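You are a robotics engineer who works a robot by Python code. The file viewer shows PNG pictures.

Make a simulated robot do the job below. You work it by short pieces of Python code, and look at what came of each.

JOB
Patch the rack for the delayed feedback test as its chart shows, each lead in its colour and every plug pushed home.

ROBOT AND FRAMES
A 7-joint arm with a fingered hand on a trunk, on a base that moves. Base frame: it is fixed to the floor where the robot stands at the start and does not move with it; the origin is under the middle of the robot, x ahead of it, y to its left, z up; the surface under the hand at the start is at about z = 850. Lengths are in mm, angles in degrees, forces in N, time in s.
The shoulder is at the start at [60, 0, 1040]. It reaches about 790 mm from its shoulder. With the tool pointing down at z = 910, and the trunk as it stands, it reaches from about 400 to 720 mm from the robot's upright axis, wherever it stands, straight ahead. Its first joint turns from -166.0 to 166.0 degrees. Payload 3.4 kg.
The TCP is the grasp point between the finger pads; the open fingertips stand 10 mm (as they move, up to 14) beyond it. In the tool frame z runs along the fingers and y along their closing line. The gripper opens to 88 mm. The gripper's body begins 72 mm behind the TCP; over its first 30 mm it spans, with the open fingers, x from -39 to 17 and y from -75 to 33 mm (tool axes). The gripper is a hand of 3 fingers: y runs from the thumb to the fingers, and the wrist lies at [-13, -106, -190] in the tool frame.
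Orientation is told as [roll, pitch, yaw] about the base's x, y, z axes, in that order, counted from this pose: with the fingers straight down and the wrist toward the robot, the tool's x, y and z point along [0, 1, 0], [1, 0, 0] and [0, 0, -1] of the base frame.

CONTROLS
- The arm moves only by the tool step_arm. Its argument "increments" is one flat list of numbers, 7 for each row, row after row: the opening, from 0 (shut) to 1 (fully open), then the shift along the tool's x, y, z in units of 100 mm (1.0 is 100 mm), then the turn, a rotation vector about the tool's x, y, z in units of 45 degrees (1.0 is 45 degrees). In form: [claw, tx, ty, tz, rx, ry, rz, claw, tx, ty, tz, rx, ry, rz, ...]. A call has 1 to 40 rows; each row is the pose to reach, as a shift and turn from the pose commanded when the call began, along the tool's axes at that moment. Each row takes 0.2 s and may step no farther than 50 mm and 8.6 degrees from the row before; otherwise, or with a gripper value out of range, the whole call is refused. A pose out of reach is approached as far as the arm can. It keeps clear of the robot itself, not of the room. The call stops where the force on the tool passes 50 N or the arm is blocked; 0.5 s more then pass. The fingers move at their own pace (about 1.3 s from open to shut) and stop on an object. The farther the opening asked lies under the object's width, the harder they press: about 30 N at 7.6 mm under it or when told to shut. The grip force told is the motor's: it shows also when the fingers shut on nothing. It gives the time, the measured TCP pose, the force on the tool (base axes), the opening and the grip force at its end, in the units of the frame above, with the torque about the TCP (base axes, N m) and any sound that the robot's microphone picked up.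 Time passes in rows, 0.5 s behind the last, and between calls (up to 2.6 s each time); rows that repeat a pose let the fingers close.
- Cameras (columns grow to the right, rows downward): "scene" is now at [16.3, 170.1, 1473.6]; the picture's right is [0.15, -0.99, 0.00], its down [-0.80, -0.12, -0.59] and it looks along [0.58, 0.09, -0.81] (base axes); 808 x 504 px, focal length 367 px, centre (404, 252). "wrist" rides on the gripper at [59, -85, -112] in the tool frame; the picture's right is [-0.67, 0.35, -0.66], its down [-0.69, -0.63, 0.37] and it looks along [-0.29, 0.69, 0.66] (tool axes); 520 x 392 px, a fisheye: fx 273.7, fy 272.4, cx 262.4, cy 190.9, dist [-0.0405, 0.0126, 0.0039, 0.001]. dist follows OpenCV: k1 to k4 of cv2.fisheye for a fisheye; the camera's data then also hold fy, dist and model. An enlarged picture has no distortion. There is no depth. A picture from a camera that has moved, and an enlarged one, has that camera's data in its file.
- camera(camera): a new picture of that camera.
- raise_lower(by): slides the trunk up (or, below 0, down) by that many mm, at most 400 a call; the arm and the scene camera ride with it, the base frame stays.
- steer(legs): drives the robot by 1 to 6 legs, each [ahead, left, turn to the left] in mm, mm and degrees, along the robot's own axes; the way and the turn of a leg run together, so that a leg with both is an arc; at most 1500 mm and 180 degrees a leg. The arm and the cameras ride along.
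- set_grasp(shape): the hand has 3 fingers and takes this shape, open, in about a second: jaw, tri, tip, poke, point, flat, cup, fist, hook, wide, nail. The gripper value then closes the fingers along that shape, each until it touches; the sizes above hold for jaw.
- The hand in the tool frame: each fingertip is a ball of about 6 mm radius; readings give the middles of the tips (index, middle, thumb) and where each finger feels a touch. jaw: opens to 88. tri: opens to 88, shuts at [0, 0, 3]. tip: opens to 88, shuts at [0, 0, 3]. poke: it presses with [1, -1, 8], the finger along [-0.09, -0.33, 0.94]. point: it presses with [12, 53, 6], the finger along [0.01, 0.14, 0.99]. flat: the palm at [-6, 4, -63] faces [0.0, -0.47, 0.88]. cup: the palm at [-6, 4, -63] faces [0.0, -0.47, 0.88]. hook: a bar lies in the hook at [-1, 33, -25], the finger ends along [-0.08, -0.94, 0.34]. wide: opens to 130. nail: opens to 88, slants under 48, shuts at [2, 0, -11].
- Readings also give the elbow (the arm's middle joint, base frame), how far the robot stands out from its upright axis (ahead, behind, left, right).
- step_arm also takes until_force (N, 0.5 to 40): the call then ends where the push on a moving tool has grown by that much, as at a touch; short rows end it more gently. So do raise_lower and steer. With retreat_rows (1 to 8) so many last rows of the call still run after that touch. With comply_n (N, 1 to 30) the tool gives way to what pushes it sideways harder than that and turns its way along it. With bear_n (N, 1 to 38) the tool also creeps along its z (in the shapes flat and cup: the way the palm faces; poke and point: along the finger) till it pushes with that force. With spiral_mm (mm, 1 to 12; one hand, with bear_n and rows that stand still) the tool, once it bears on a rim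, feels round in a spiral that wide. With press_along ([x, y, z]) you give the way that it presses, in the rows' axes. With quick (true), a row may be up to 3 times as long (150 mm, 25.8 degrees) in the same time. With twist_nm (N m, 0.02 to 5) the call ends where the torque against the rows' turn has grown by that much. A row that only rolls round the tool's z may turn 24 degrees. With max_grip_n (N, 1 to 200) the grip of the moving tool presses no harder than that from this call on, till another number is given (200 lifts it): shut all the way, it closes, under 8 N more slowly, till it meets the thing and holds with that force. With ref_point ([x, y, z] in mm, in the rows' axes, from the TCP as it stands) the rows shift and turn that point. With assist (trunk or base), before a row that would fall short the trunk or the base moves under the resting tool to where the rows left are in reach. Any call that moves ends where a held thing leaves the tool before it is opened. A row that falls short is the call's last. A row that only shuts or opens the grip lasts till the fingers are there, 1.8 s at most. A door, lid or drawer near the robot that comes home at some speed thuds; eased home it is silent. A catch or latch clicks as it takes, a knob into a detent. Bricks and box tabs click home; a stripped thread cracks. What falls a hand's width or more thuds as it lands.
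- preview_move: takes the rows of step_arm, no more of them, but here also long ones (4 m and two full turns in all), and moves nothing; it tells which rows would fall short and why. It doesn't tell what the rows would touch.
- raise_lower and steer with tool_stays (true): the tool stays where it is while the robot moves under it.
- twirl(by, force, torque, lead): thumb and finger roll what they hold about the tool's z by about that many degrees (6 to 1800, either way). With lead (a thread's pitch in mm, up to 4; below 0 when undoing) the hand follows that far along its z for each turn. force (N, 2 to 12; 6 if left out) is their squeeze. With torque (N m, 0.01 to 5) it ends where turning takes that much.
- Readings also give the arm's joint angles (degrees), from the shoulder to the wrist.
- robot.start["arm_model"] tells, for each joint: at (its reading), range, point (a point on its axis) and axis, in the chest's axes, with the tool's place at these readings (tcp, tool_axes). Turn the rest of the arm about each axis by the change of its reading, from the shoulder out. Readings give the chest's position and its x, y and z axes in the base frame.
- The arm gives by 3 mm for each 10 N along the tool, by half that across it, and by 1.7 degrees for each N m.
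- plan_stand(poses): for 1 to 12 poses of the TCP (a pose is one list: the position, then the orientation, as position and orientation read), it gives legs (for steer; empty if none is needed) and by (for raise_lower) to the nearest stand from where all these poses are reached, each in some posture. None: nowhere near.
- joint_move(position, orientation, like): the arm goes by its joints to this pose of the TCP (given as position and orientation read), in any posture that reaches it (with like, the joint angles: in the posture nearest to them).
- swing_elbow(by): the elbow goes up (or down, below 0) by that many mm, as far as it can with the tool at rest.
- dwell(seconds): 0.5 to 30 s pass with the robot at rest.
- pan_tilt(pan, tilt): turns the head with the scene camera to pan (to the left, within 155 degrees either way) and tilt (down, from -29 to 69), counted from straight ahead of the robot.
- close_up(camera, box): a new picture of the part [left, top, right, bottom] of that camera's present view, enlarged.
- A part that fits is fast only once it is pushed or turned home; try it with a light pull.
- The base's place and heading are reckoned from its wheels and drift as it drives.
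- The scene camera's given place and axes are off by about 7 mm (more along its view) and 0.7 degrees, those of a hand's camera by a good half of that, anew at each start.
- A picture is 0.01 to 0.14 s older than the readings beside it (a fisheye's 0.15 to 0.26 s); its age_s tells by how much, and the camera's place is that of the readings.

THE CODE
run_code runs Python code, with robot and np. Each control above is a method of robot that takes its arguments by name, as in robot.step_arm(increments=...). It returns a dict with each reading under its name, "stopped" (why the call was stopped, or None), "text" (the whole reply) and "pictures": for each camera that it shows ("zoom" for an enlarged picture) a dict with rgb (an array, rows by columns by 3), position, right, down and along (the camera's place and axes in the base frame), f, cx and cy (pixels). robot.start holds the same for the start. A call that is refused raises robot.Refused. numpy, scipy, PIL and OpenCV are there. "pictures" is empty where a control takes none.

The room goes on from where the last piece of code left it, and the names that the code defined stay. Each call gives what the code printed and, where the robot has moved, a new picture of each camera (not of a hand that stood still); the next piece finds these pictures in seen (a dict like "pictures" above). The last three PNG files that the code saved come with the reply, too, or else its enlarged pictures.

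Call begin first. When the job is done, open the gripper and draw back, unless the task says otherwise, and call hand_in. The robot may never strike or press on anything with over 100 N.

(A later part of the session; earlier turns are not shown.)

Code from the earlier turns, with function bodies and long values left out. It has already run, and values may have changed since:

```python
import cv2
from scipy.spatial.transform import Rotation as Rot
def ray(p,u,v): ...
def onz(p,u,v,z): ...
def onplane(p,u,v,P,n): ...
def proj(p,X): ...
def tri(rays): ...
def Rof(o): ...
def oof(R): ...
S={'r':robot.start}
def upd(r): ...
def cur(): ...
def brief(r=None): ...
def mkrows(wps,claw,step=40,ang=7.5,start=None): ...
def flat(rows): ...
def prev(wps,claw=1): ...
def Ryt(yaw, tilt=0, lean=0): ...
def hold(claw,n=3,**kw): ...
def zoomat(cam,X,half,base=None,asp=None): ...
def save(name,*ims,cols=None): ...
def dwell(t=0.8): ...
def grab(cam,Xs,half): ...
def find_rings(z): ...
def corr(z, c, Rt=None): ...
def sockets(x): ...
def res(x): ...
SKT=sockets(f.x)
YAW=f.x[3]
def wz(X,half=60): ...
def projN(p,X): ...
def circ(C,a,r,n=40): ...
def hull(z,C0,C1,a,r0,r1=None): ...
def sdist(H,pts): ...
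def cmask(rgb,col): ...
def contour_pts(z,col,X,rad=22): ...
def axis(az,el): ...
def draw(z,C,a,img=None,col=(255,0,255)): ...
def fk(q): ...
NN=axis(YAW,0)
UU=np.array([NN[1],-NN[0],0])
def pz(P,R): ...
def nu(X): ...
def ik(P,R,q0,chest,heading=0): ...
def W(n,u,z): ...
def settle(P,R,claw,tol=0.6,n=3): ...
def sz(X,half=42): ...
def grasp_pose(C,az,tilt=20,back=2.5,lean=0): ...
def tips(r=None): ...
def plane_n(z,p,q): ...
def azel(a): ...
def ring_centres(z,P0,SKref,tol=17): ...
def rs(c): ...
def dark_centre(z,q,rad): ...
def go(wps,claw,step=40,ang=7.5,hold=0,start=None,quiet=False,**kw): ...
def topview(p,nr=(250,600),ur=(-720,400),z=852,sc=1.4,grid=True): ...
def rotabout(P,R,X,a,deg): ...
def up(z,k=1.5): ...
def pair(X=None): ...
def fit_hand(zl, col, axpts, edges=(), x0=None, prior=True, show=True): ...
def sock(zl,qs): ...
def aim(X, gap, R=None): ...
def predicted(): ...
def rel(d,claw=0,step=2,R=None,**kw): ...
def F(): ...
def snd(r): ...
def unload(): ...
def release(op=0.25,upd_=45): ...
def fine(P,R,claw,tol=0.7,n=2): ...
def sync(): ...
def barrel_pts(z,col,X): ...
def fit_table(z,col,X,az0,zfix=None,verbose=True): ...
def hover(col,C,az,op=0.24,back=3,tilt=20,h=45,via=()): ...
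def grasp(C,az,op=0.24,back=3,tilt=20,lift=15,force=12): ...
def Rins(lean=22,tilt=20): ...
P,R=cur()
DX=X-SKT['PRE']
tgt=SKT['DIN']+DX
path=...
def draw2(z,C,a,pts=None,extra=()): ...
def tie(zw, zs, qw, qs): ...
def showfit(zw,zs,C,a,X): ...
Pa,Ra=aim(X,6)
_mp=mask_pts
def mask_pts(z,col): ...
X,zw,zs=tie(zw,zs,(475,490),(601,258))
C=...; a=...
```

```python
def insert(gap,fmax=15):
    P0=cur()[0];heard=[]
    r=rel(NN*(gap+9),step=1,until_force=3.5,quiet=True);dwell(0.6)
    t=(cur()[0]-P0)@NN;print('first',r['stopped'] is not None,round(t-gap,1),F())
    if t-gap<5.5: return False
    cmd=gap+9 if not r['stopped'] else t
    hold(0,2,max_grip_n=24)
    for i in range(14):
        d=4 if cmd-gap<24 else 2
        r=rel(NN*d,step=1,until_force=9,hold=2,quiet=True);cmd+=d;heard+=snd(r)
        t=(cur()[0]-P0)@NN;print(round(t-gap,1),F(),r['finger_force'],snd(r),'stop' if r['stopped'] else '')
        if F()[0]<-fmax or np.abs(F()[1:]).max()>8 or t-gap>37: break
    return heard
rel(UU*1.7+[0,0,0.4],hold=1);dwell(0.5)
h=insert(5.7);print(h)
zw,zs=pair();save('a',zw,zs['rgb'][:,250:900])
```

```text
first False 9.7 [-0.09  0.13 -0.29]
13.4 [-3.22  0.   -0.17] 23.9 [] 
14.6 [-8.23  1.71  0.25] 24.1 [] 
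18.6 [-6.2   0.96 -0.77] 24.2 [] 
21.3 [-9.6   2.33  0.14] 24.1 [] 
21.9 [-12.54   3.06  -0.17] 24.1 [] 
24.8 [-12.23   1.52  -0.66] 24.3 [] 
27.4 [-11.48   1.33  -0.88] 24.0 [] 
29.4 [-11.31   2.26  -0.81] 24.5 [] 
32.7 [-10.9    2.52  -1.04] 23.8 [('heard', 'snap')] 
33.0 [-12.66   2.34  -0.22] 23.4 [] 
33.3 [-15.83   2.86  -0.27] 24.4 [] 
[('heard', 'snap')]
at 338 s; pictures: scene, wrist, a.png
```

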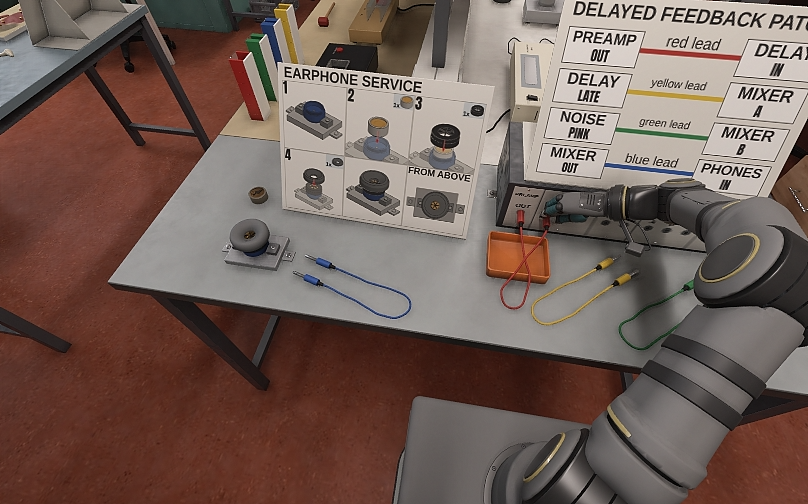

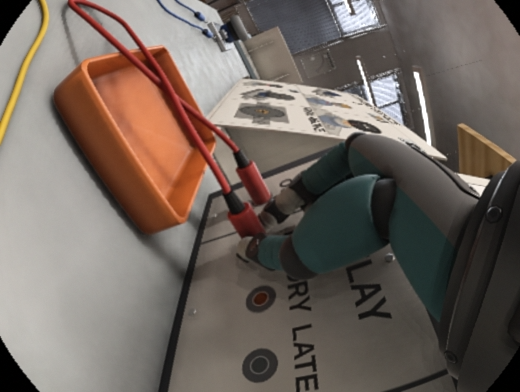

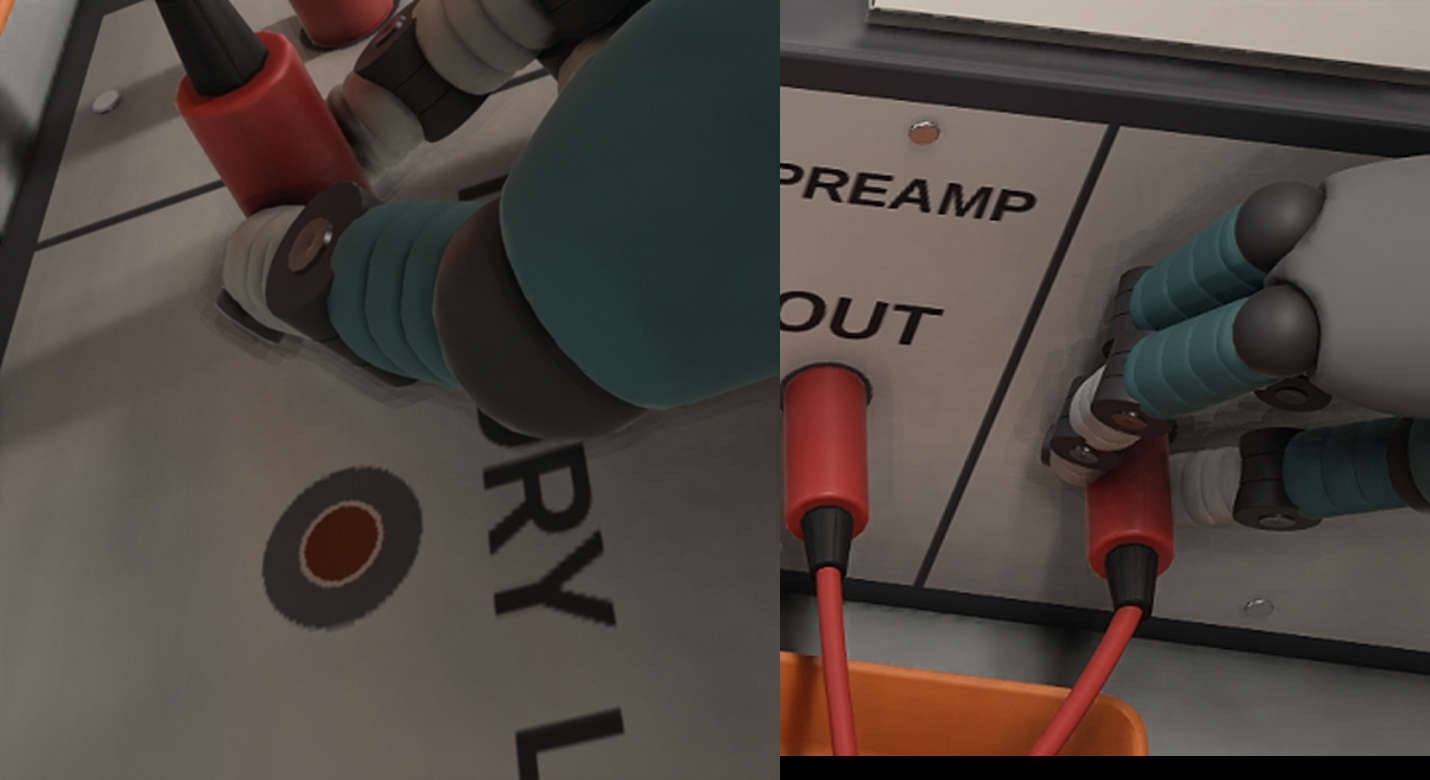

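```python
r=rel(NN*1.5,step=1,hold=2);print(F())
unload();release(0.23)
go([(W(470,-120,985),Ryt(85,15))],0.24,step=15);dwell(1);sync()
zw=wz(SKT['DIN']-NN*15-UU*25,55)
save('a',zw,sz(W(520,-190,900),35));
zs=sz(W(450,-20,860),110);save('b',topview(zs,ur=(-350,300),sc=2))
```

```text
[-18.19   3.08  -0.25]
unloaded [-0.49  0.89  2.76]
[]
at 349 s; pictures: scene, wrist, a.png, b.png
```

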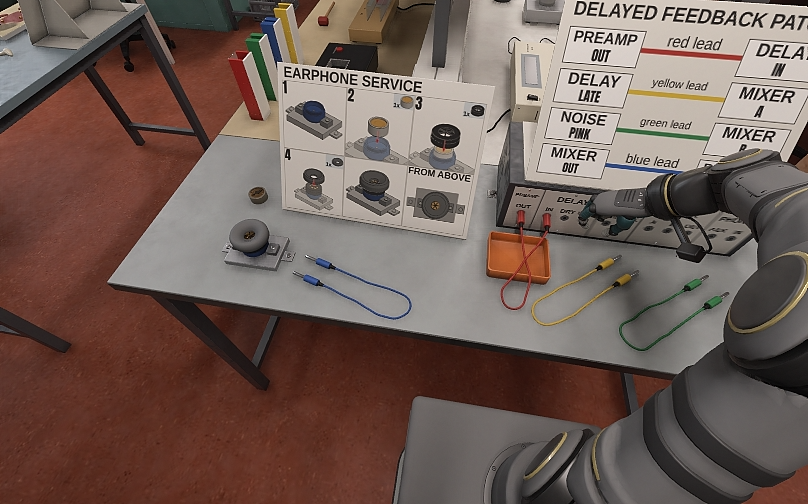

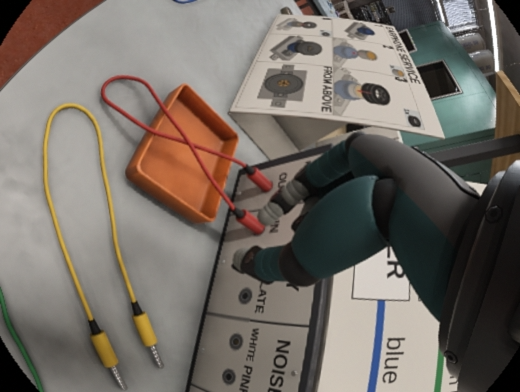

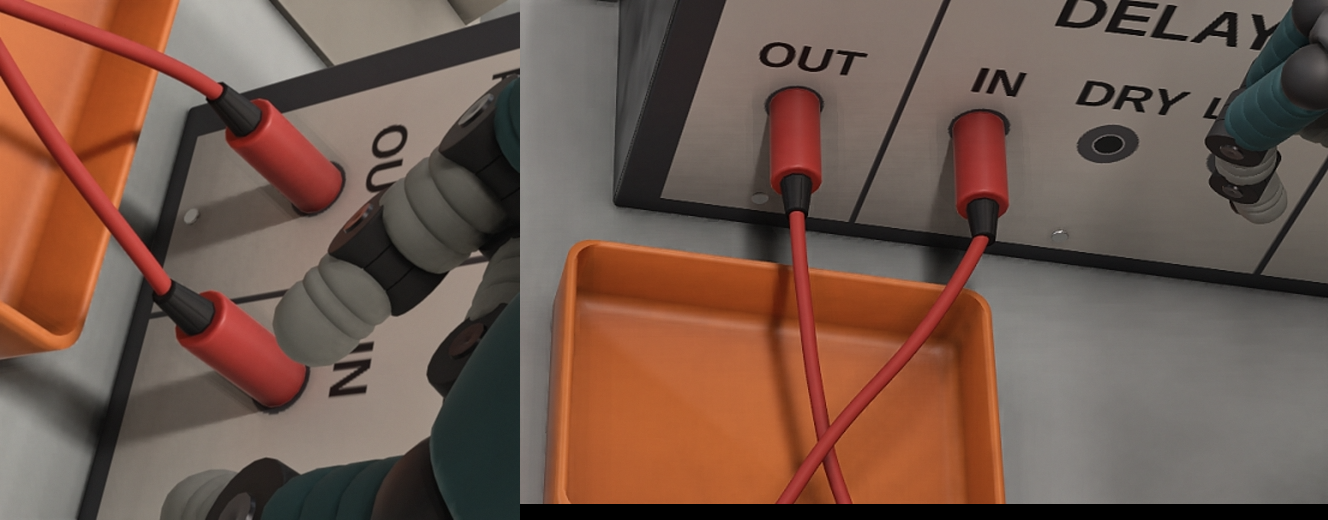

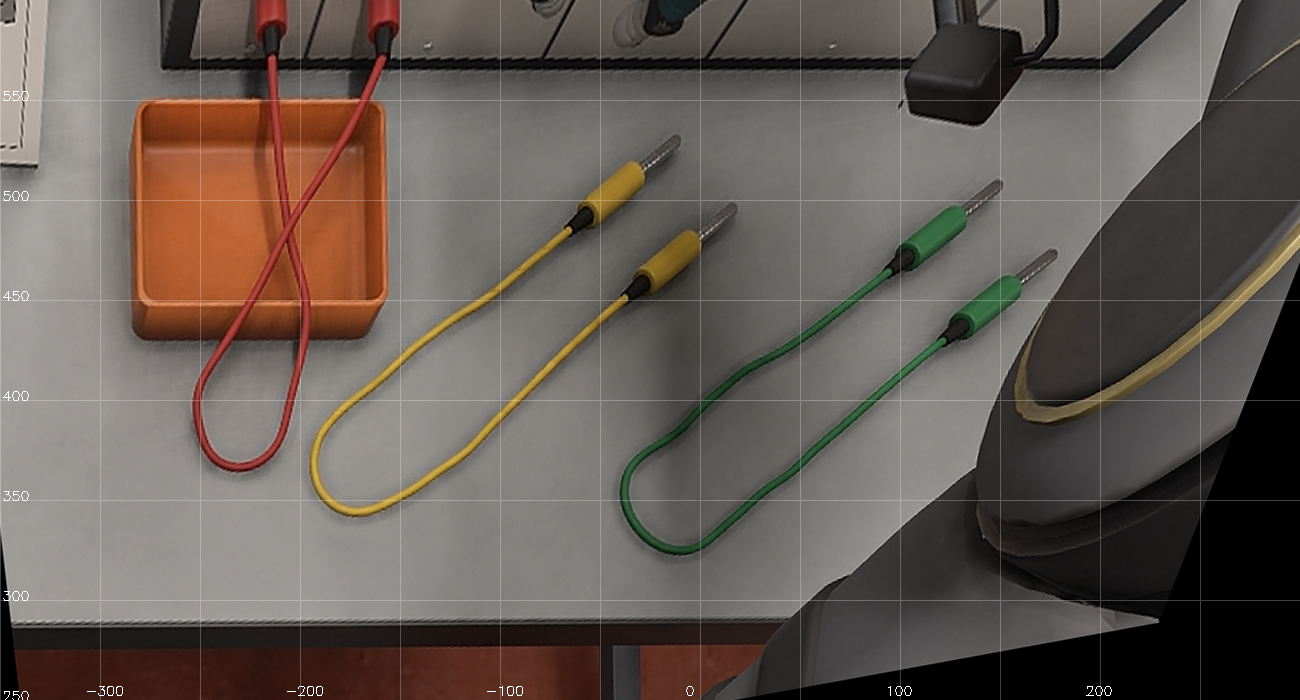

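```python
go([(W(440,-150,1000),Ryt(70,15))],0.24,step=15)
r=upd(robot.steer(legs=[[0,-200,0]]));print(r['stopped'],r['robot x, y, heading'])
r=upd(robot.raise_lower(by=-110,tool_stays=True));print(r['stopped']);brief()
upd(robot.pan_tilt(pan=-8,tilt=48))
go([(W(440,-10,950),Ryt(55,20))],0.24,step=15);dwell(1.2);sync();brief()
zw=wz(W(485,-30,857),70)
Y2,ay2=fit_table(zw,'yellow',W(470,-17,857),-37);Y1,ay1=fit_table(zw,'yellow',W(503,-45,857),-37)
zk=wz(SKT['WHITE'],80)
for k,q in ring_centres(zk,SKT['A'],SKT).items(): print(k,nu(onplane(zk,*q,SKT['A'],NN))-nu(SKT[k]))
im=draw2(zw,Y1,axis(ay1,0));save('a',draw2(dict(zw,rgb=im),Y2,axis(ay2,0)),zk)
```

```text
None [-2.5, -6.0, 14.3]
None
{'stopped': None, 'time': 354.0, 'position': [439.5, 58.3, 998.9], 'orientation': [-15.0, 0.2, 70.2], 'force': [-0.1, 0.2, 0.1], 'torque': [0.01, -0.01, 0.02], 'gripper_width': 21.0, 'finger_force': 0.0, 'joint angles': [38.1, -6.6, 14.5, 104.0, 39.0, 65.8, -95.4], 'elbow': [59.9, 20.3, 1194.4]}
{'stopped': None, 'time': 358.6, 'position': array([425.56, 114.91, 950.98]), 'orientation': array([-19.9,  -0.2,  55.2]), 'force': [-0.4, -0.2, -0.1], 'torque': [-0.01, -0.01, -0.03], 'gripper_width': 21.0, 'finger_force': 0.0, 'joint angles': [34.4, -17.4, 24.4, 122.7, 38.1, 40.1, -78.4], 'elbow': [14.7, 44.5, 1186.9]}
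yellow [463.14 -17.99 856.6 ] az -36.7 res 0.21 mm
yellow [498.15 -46.56 856.6 ] az -36.8 res 0.21 mm
LATE [ 0.   -0.74  0.32]
DRY [ 0.   -1.08  0.34]
at 359 s; pictures: scene, wrist, a.png
```

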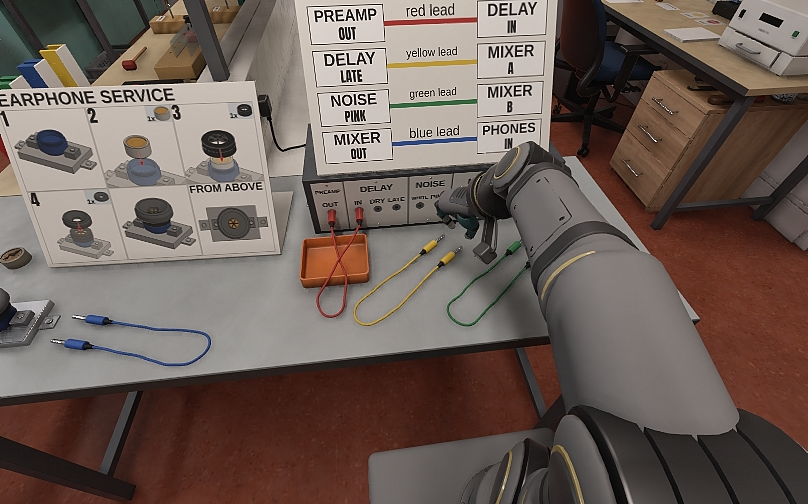

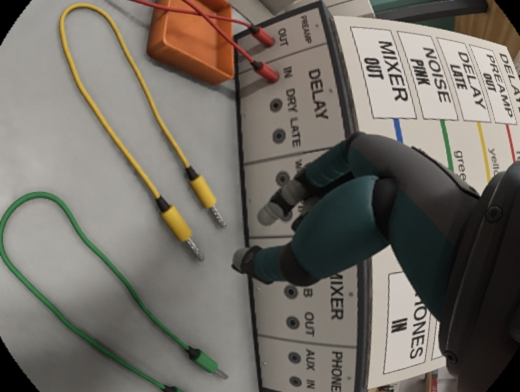

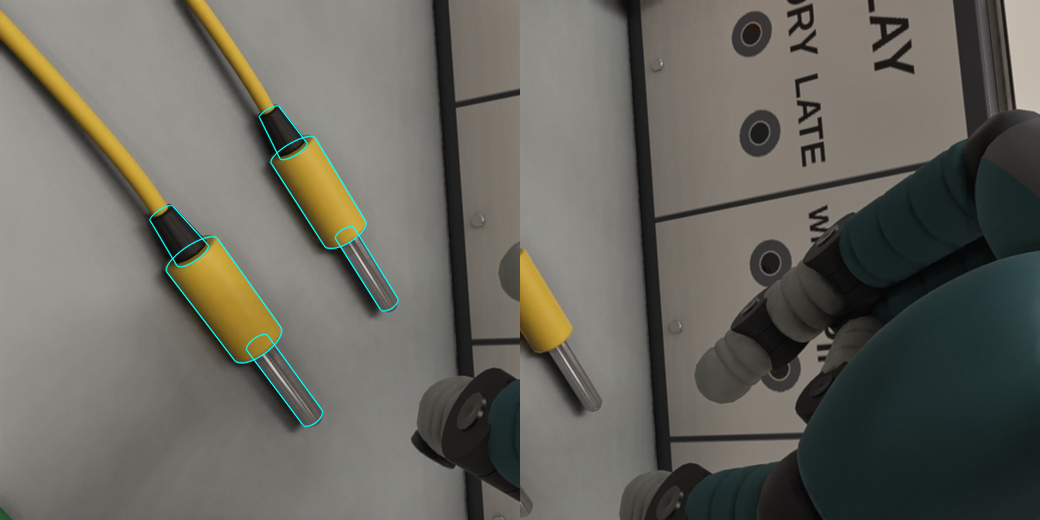

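```python
C,az,z=hover('yellow',Y2,ay2,op=0.25,back=3.5)
ims=grasp(C,az,op=0.25,back=3.5,force=14)
save('a',draw2(z,C,axis(az,0)),*ims)
```

```text
yellow [462.98 -17.78 856.6 ] az -36.6 res 0.21 mm
Traceback (most recent call last):
  File "code68", line 3, in <module>
    ims=grasp(C,az,op=0.25,back=3.5,force=14)
  File "code61", line 5, in grasp
    r=go([(Pg+[0,0,-3],Rg)],op,step=1.5,until_force=2.5,quiet=True);print('down',r['stopped'] is not None,cur()[0]-Pg,r['touch'])
                                                                                                                      ~^^^^^^^^^
KeyError: 'touch'
at 366 s; pictures: scene, wrist, 494_zoom.png
```

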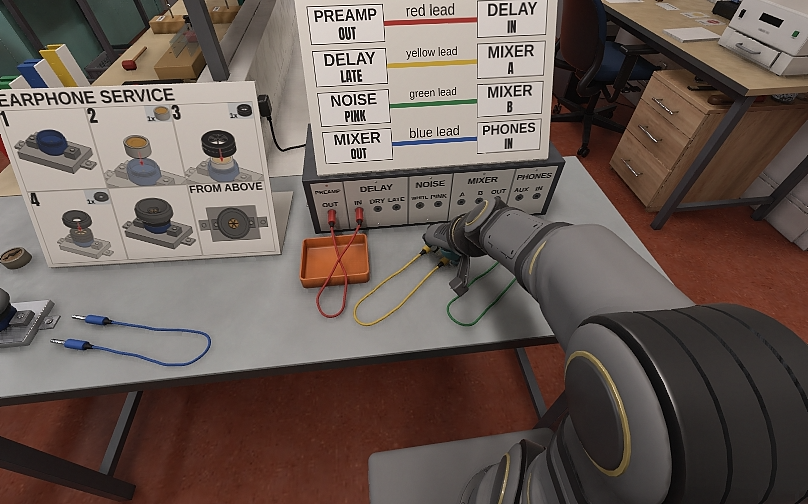

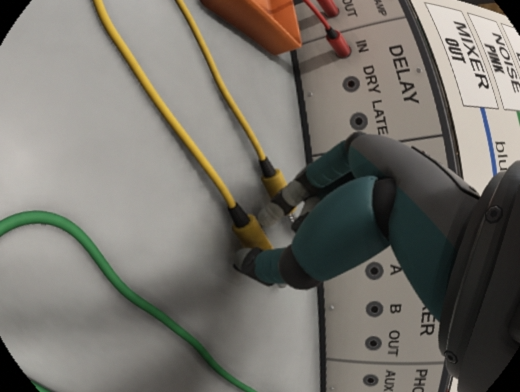

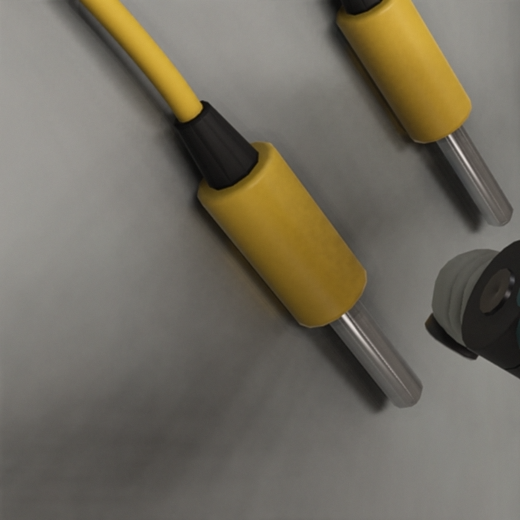

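```python
print(S['r']['stopped']);tips();Pg,Rg=grasp_pose(C,az,back=3.5);sync();print(cur()[0]-Pg)
def close_lift(force=14,lift=15):
    hold(0,6,max_grip_n=8);hold(0,2,max_grip_n=force);tips()
    rel([0,0,lift],step=5);dwell(0.6);tips();P,R=cur()
    return wz(P+R@[-12,0,8],62)
def grasp(C,az,op=0.24,back=3,tilt=20,lift=15,force=14):
    Pg,Rg=grasp_pose(C,az,tilt=tilt,back=back)
    go([(Pg+[0,0,16],Rg)],op,step=8);dwell(0.7);sync()
    r=go([(Pg+[0,0,-3],Rg)],op,step=1.5,until_force=2.5,quiet=True);sync();print('down',r['stopped'] is not None,cur()[0]-Pg,r.get('touch'))
    i0=wz(C,58)
    if cur()[0][2]-Pg[2]>4: print('TOO HIGH');return [i0]
    return [i0,close_lift(force,lift)]
i0=wz(C,58)
if cur()[0][2]-Pg[2]<3.5: save('a',i0,close_lift())
else: save('a',i0)
```

```text
stopped in row 12: the force on the tool changed by as much as was asked; the commanded pose now lies on the row's line, as far along as the tool got
{'position': [440.6, 132.7, 861.1], 'force': [-0.7, -0.2, 1.1], 'torque': [0.01, 0.05, 0.03], 'gripper_width': 24.1, 'finger_force': 0.1, 'fingertips': [[-0.5, 17.3, 2.7], [-7.5, -3.0, -40.5], [0.3, -18.4, 2.9]], 'touch': None}
[-1.13  0.27  1.86]
{'position': [441.7, 131.3, 863.1], 'force': [-0.4, -0.2, 7.5], 'torque': [0.05, -0.03, 0.0], 'gripper_width': 7.3, 'finger_force': 14.6, 'fingertips': [[7.1, 6.5, 3.3], [-7.6, -2.0, -49.6], [-1.8, -12.3, 2.2]], 'touch': [[7.5, 4.8, 7.0], None, [-0.3, -7.9, 3.5]]}
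{'position': [439.9, 130.3, 876.5], 'force': [0.1, 0.9, -0.4], 'torque': [0.01, 0.01, -0.01], 'gripper_width': 7.3, 'finger_force': 13.9, 'fingertips': [[3.2, 9.2, 4.4], [-7.6, -2.0, -49.6], [0.8, -11.0, 2.2]], 'touch': [[1.3, 6.7, 3.6], None, [0.6, -8.3, 2.6]]}
at 371 s; pictures: scene, wrist, a.png
```

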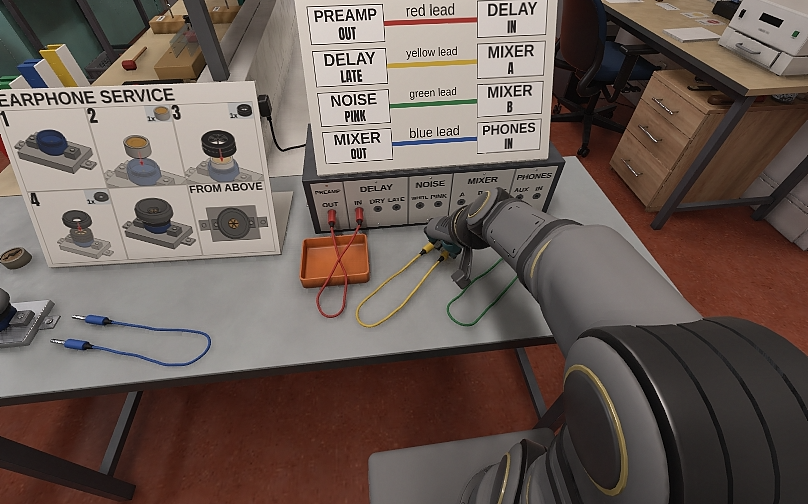

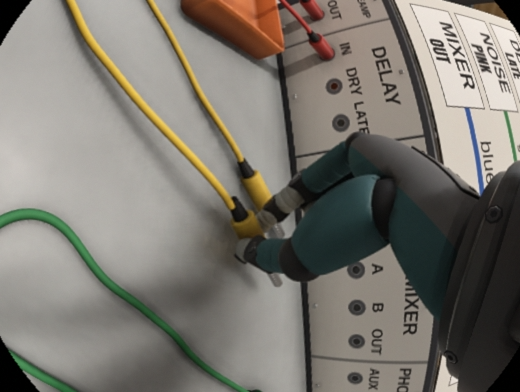

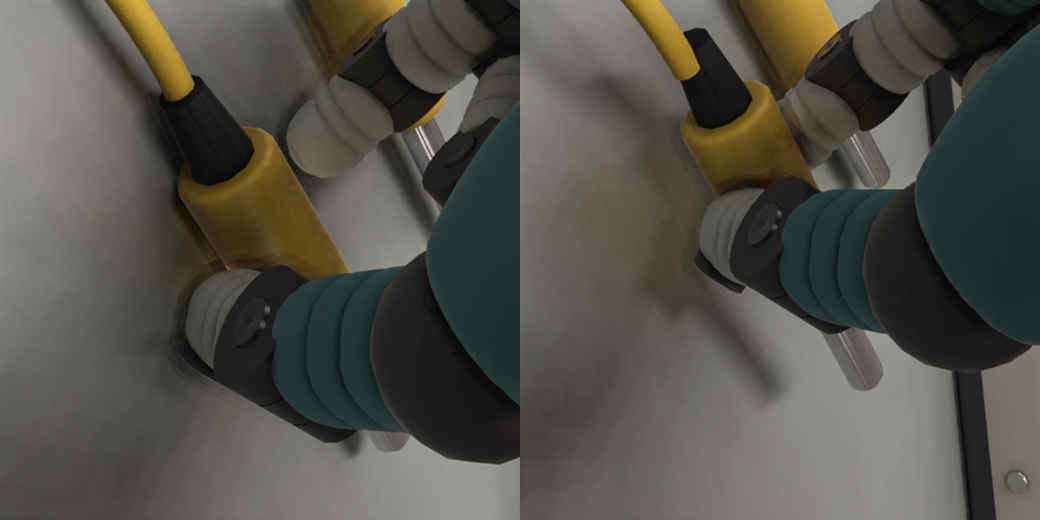

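```python
def fixedview(): return robot.close_up(camera='wrist',box=[205,185,325,305])['pictures']['zoom']
i0=fixedview();dwell(5);tips();i1=fixedview()
save('a',i0,i1)
```

```text
{'position': [439.9, 130.3, 876.5], 'force': [-0.1, 0.3, 0.0], 'torque': [0.0, 0.0, 0.01], 'gripper_width': 6.8, 'finger_force': 14.1, 'fingertips': [[1.8, 8.8, 4.4], [-7.6, -2.0, -49.6], [1.0, -10.8, 1.8]], 'touch': [[2.4, 5.8, 3.7], None, [0.8, -8.4, 2.3]]}
at 376 s; pictures: scene, wrist, a.png
```

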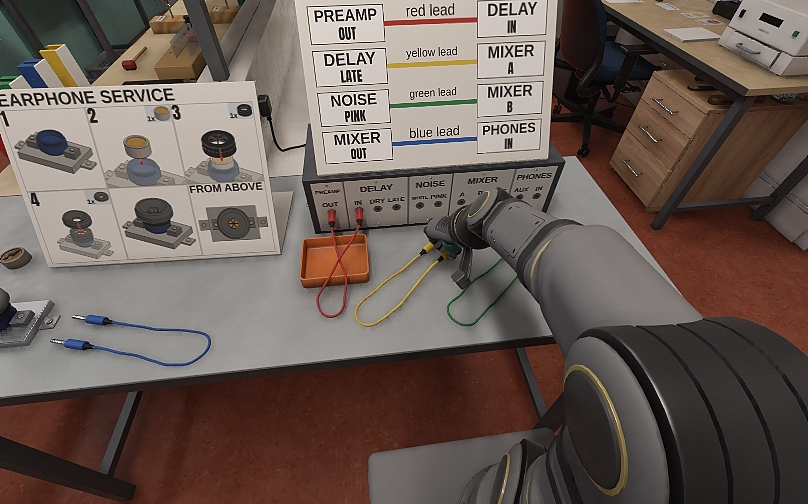

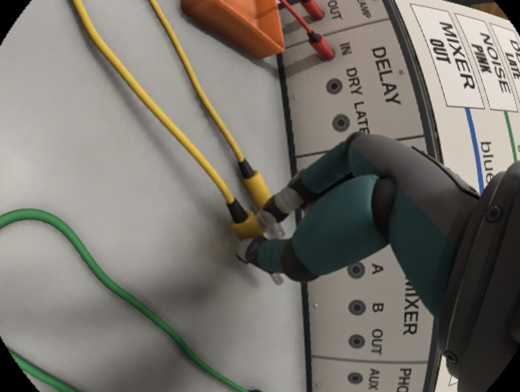

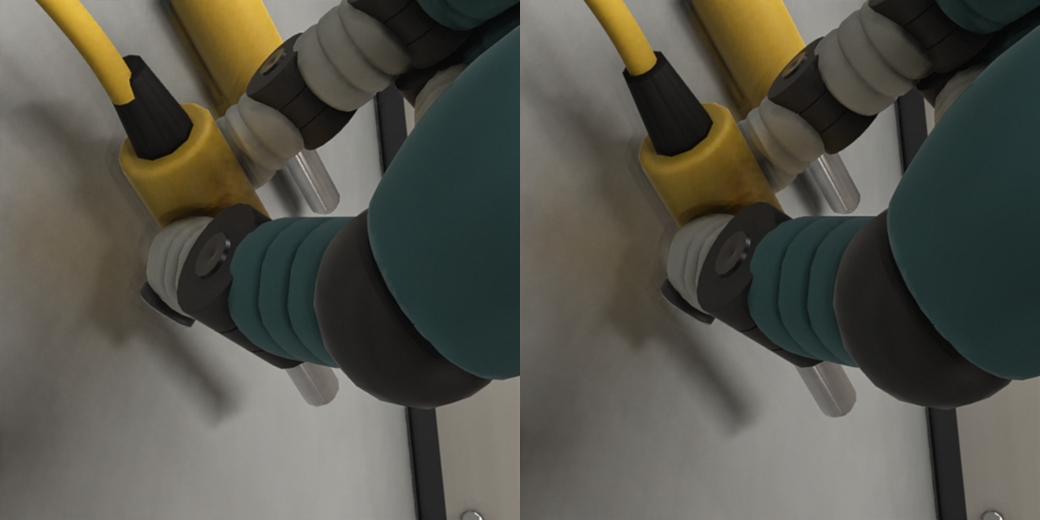

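```python
P,R=cur();tgt=SKT['A']+DX
path=[(P+[0,0,35],R),(W(470,10,925),Ryt(85,22)),(tgt-NN*70+[0,0,5],Rins(22,24))]
r=go(path,0,step=10,ang=4.5);dwell(1);brief();tips();sync()
i2=fixedview()
zw,zs=pair()
save('c',i1,i2);save('a',zw);save('b',zs)
```

```text
{'stopped': None, 'time': 381.7, 'position': [485.7, 96.5, 912.7], 'orientation': [-23.9, -21.9, 103.9], 'force': [0.0, 0.4, 0.4], 'torque': [-0.02, 0.0, -0.01], 'gripper_width': 7.3, 'finger_force': 13.5, 'joint angles': [38.5, 22.3, 13.2, 97.3, 59.7, 78.7, -141.7], 'elbow': [178.2, -29.2, 1160.7]}
{'position': [485.7, 96.5, 912.7], 'force': [0.0, 0.4, 0.4], 'torque': [-0.02, 0.0, -0.01], 'gripper_width': 7.3, 'finger_force': 13.5, 'fingertips': [[0.9, 8.0, 3.9], [-7.6, -2.0, -49.6], [3.5, -11.1, 1.9]], 'touch': [[2.2, 4.9, 3.9], None, [2.8, -8.0, 3.9]]}
at 382 s; pictures: scene, wrist, c.png, a.png, b.png
```

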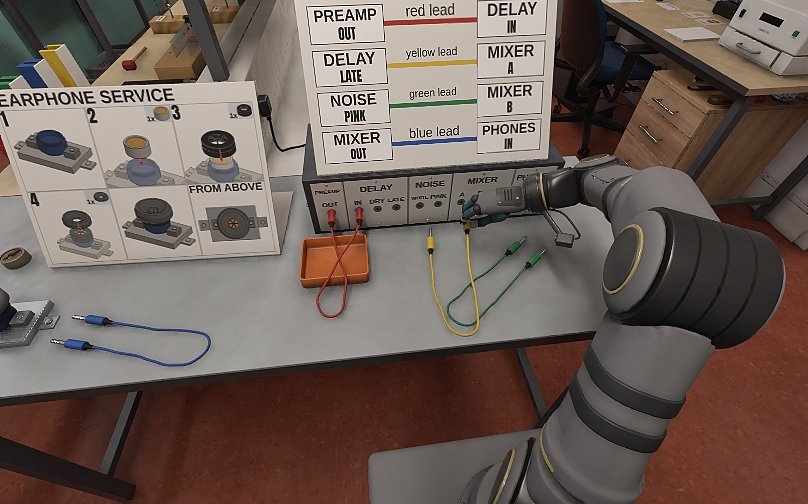

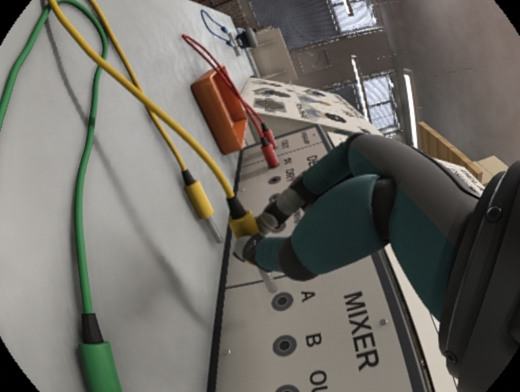

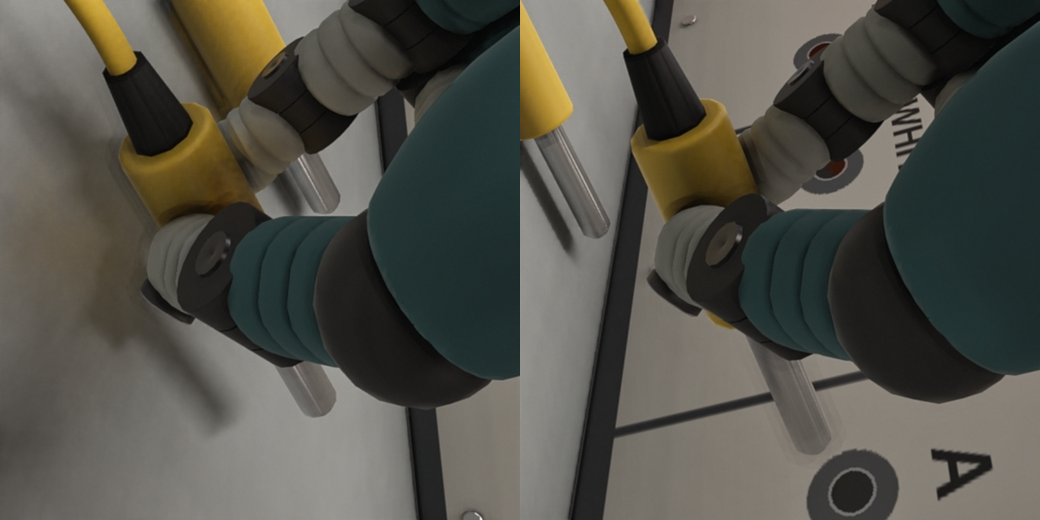

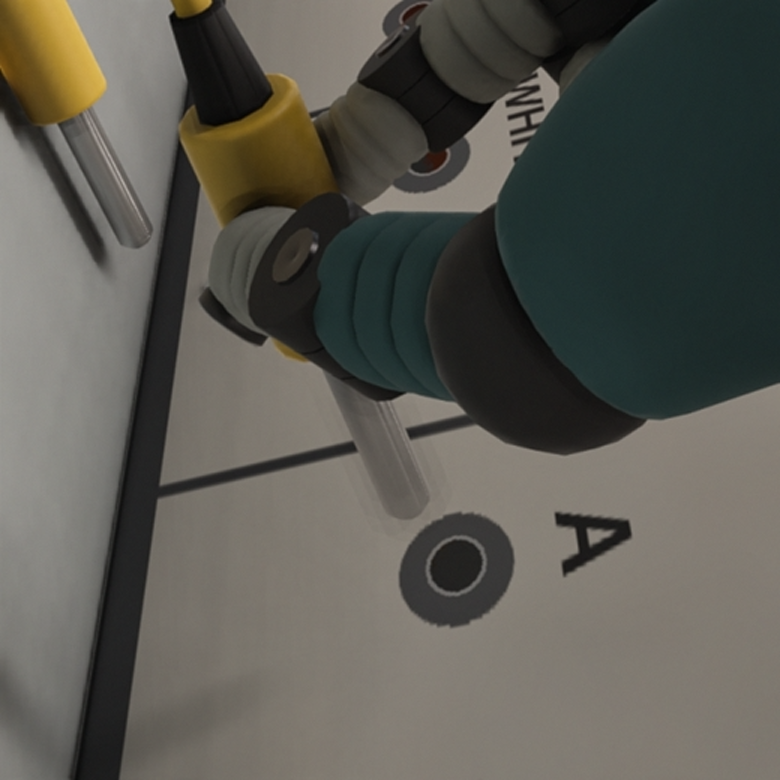

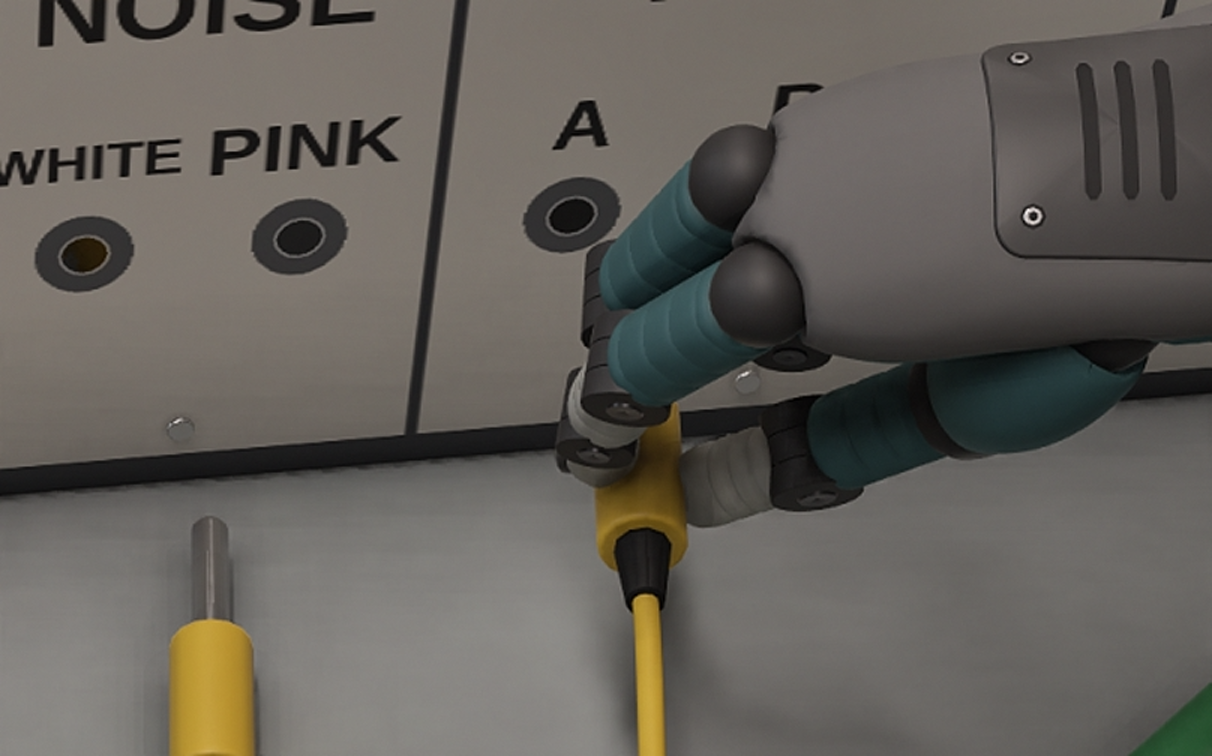

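```python
X,zw,zs=tie(zw,zs,(456,567),(571,214))
C,a=fit_hand([zw,zs],'yellow',[(0,(405,495),42),(0,(196,12),-28),(1,(645,598),-28)],[(0,(190,155),7),(0,(220,220),7),(0,(305,100),7),(0,(335,185),7),(0,(340,405),3.15),(0,(405,430),3.15),(1,(597,500),7),(1,(598,550),7),(1,(686,530),7),(1,(679,420),7)],prior=False)
showfit(zw,zs,C,a,X)
```

```text
socket [560.05  26.89 908.44] [0.57 0.57]
inhand [-0.35 -1.62  3.33 21.02 -9.25] world az/el [ 4.1 -0.7] cost 14.9 tip [540.33  31.51 908.78]
tip-socket [-19.73   4.62   0.34]
at 382 s; pictures: f.png
```

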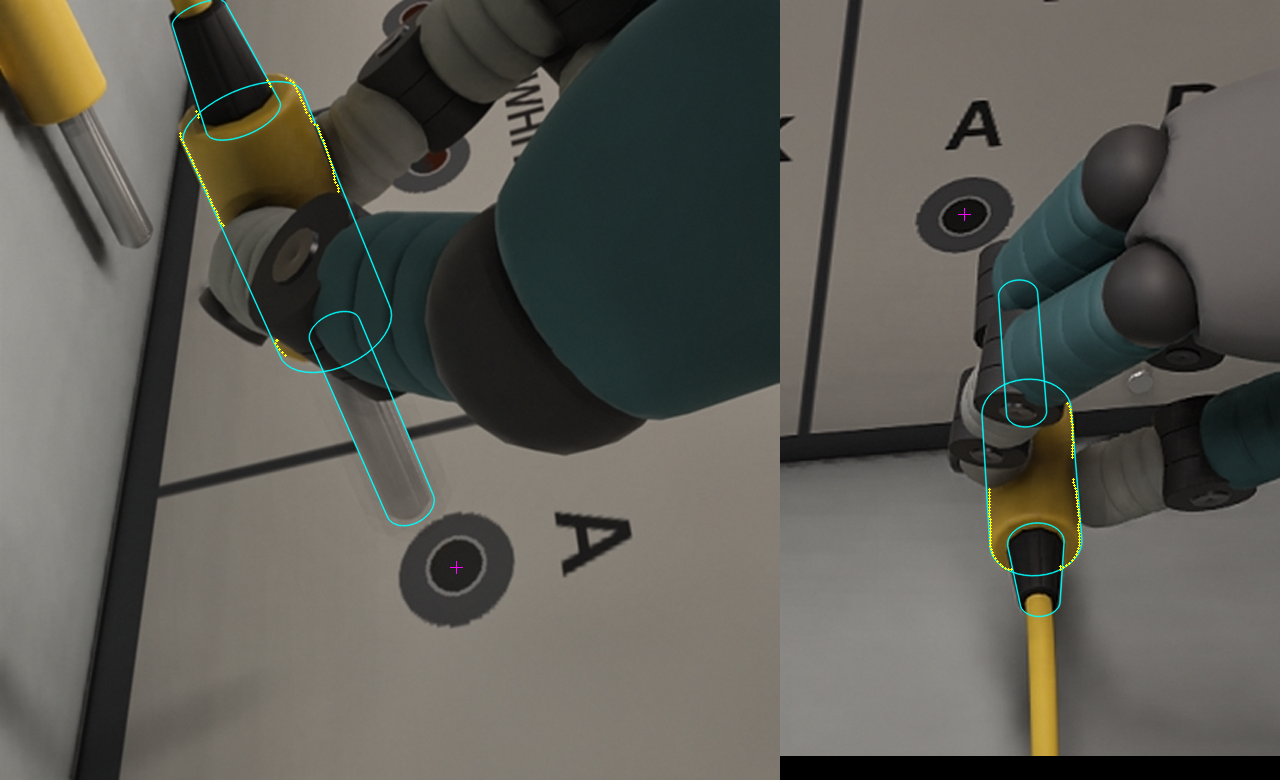

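```python
hold(0,2,max_grip_n=7);tips()
Pa,Ra=aim(X,14);print(oof(Ra));go([(Pa,Ra)],0,step=4,ang=2.5);dwell(1);i0=fixedview();dwell(3);i1=fixedview();tips();sync();brief()
zw,zs=pair();save('c',i2,i0,i1);save('a',zw);save('b',zs)
```

```text
{'position': [485.7, 96.6, 912.7], 'force': [0.3, 1.2, 0.5], 'torque': [-0.02, 0.0, -0.01], 'gripper_width': 8.0, 'finger_force': 7.1, 'fingertips': [[0.9, 8.0, 3.9], [-7.6, -2.0, -49.6], [0.3, -11.6, 0.9]], 'touch': [[0.9, 5.1, 3.8], None, [0.6, -8.4, 4.3]]}
[-24.77 -21.83 113.97]
{'position': [489.9, 93.7, 911.9], 'force': [0.2, 0.0, -0.6], 'torque': [0.0, 0.04, 0.01], 'gripper_width': 8.4, 'finger_force': 7.5, 'fingertips': [[0.6, 9.2, 4.2], [-7.6, -2.0, -49.6], [1.1, -11.8, 2.2]], 'touch': [[1.0, 6.0, 4.6], None, [1.2, -8.2, 3.5]]}
{'stopped': None, 'time': 388.1, 'position': array([491.59,  93.62, 911.72]), 'orientation': array([-25.03, -21.71, 113.99]), 'force': [0.2, 0.0, -0.6], 'torque': [0.0, 0.04, 0.01], 'gripper_width': 8.4, 'finger_force': 7.5, 'joint angles': [37.6, 29.7, 13.7, 86.9, 54.4, 86.7, -143.2], 'elbow': [201.6, -39.4, 1141.4]}
at 388 s; pictures: scene, wrist, c.png, a.png, b.png
```

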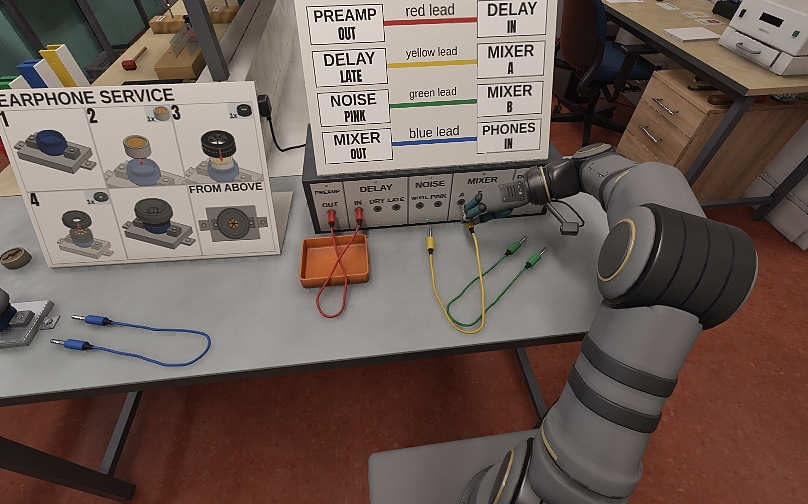

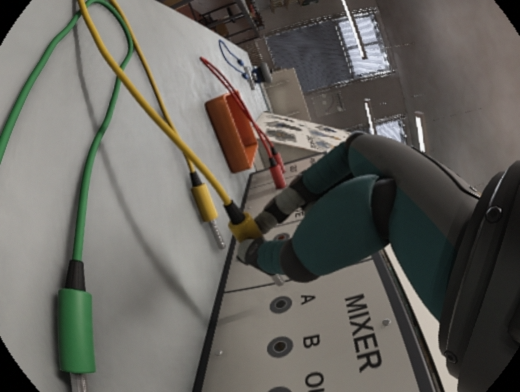

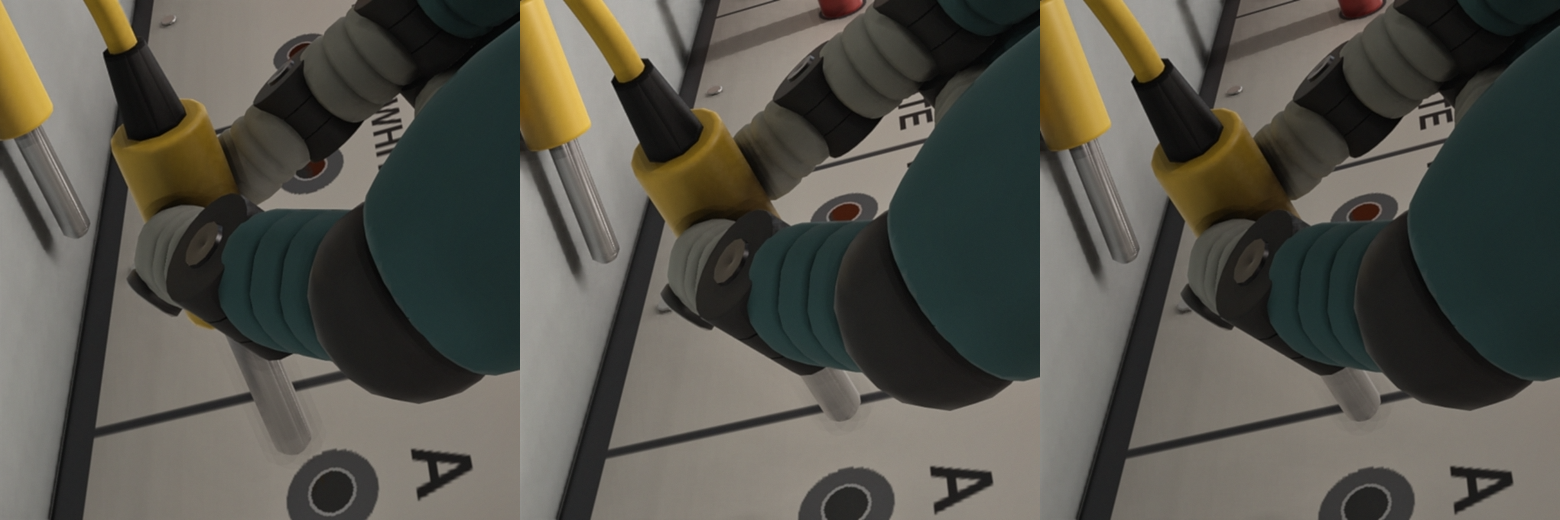

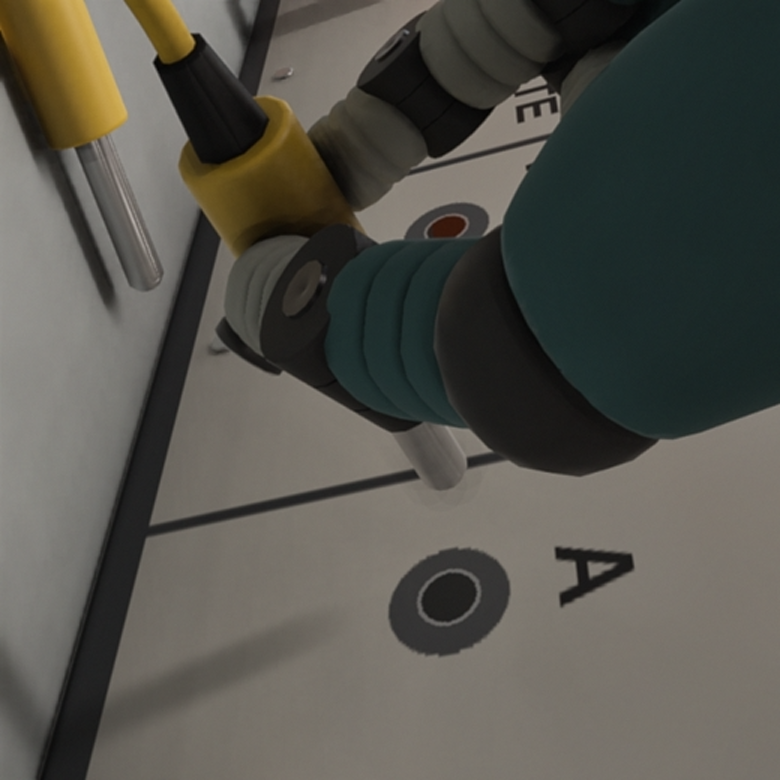

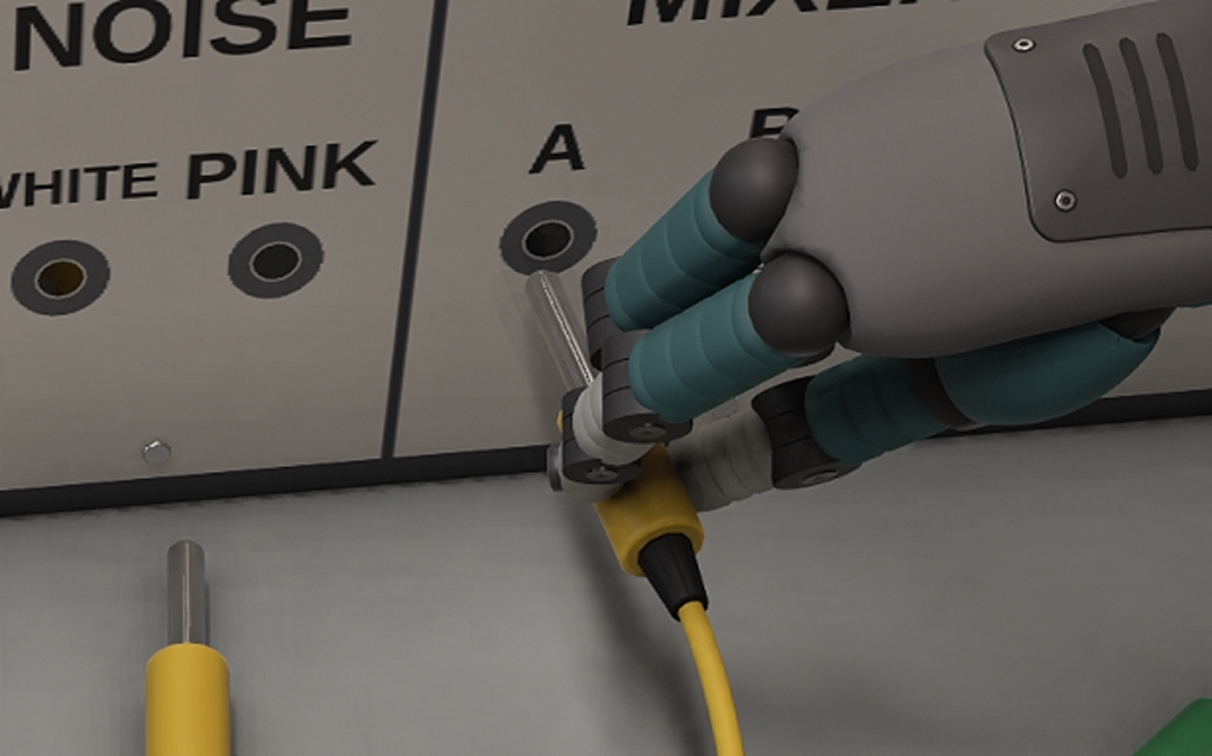

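```python
X,zw,zs=tie(zw,zs,(449,598),(547,238))
C,a=fit_hand([zw,zs],'yellow',[(0,(443,466),42),(0,(180,52),-28),(1,(692,605),-28),(1,(541,286),42)],prior=False)
showfit(zw,zs,C,a,X)
Pa,Ra=aim(X,6);print(oof(Ra));go([(Pa,Ra)],0,step=4,ang=2.5);dwell(1);sync()
zw,zs=pair();save('a',zw);save('b',zs)
```

```text
socket [561.36  27.44 908.25] [0.3 0.3]
inhand [-1.91 -1.74  3.72 19.2   0.08] world az/el [21.9  5.4] cost 7.7 tip [547.38  21.93 912.97]
tip-socket [-13.98  -5.52   4.72]
[-19.17 -22.19 103.91]
at 390 s; pictures: scene, wrist, f.png, a.png, b.png
```

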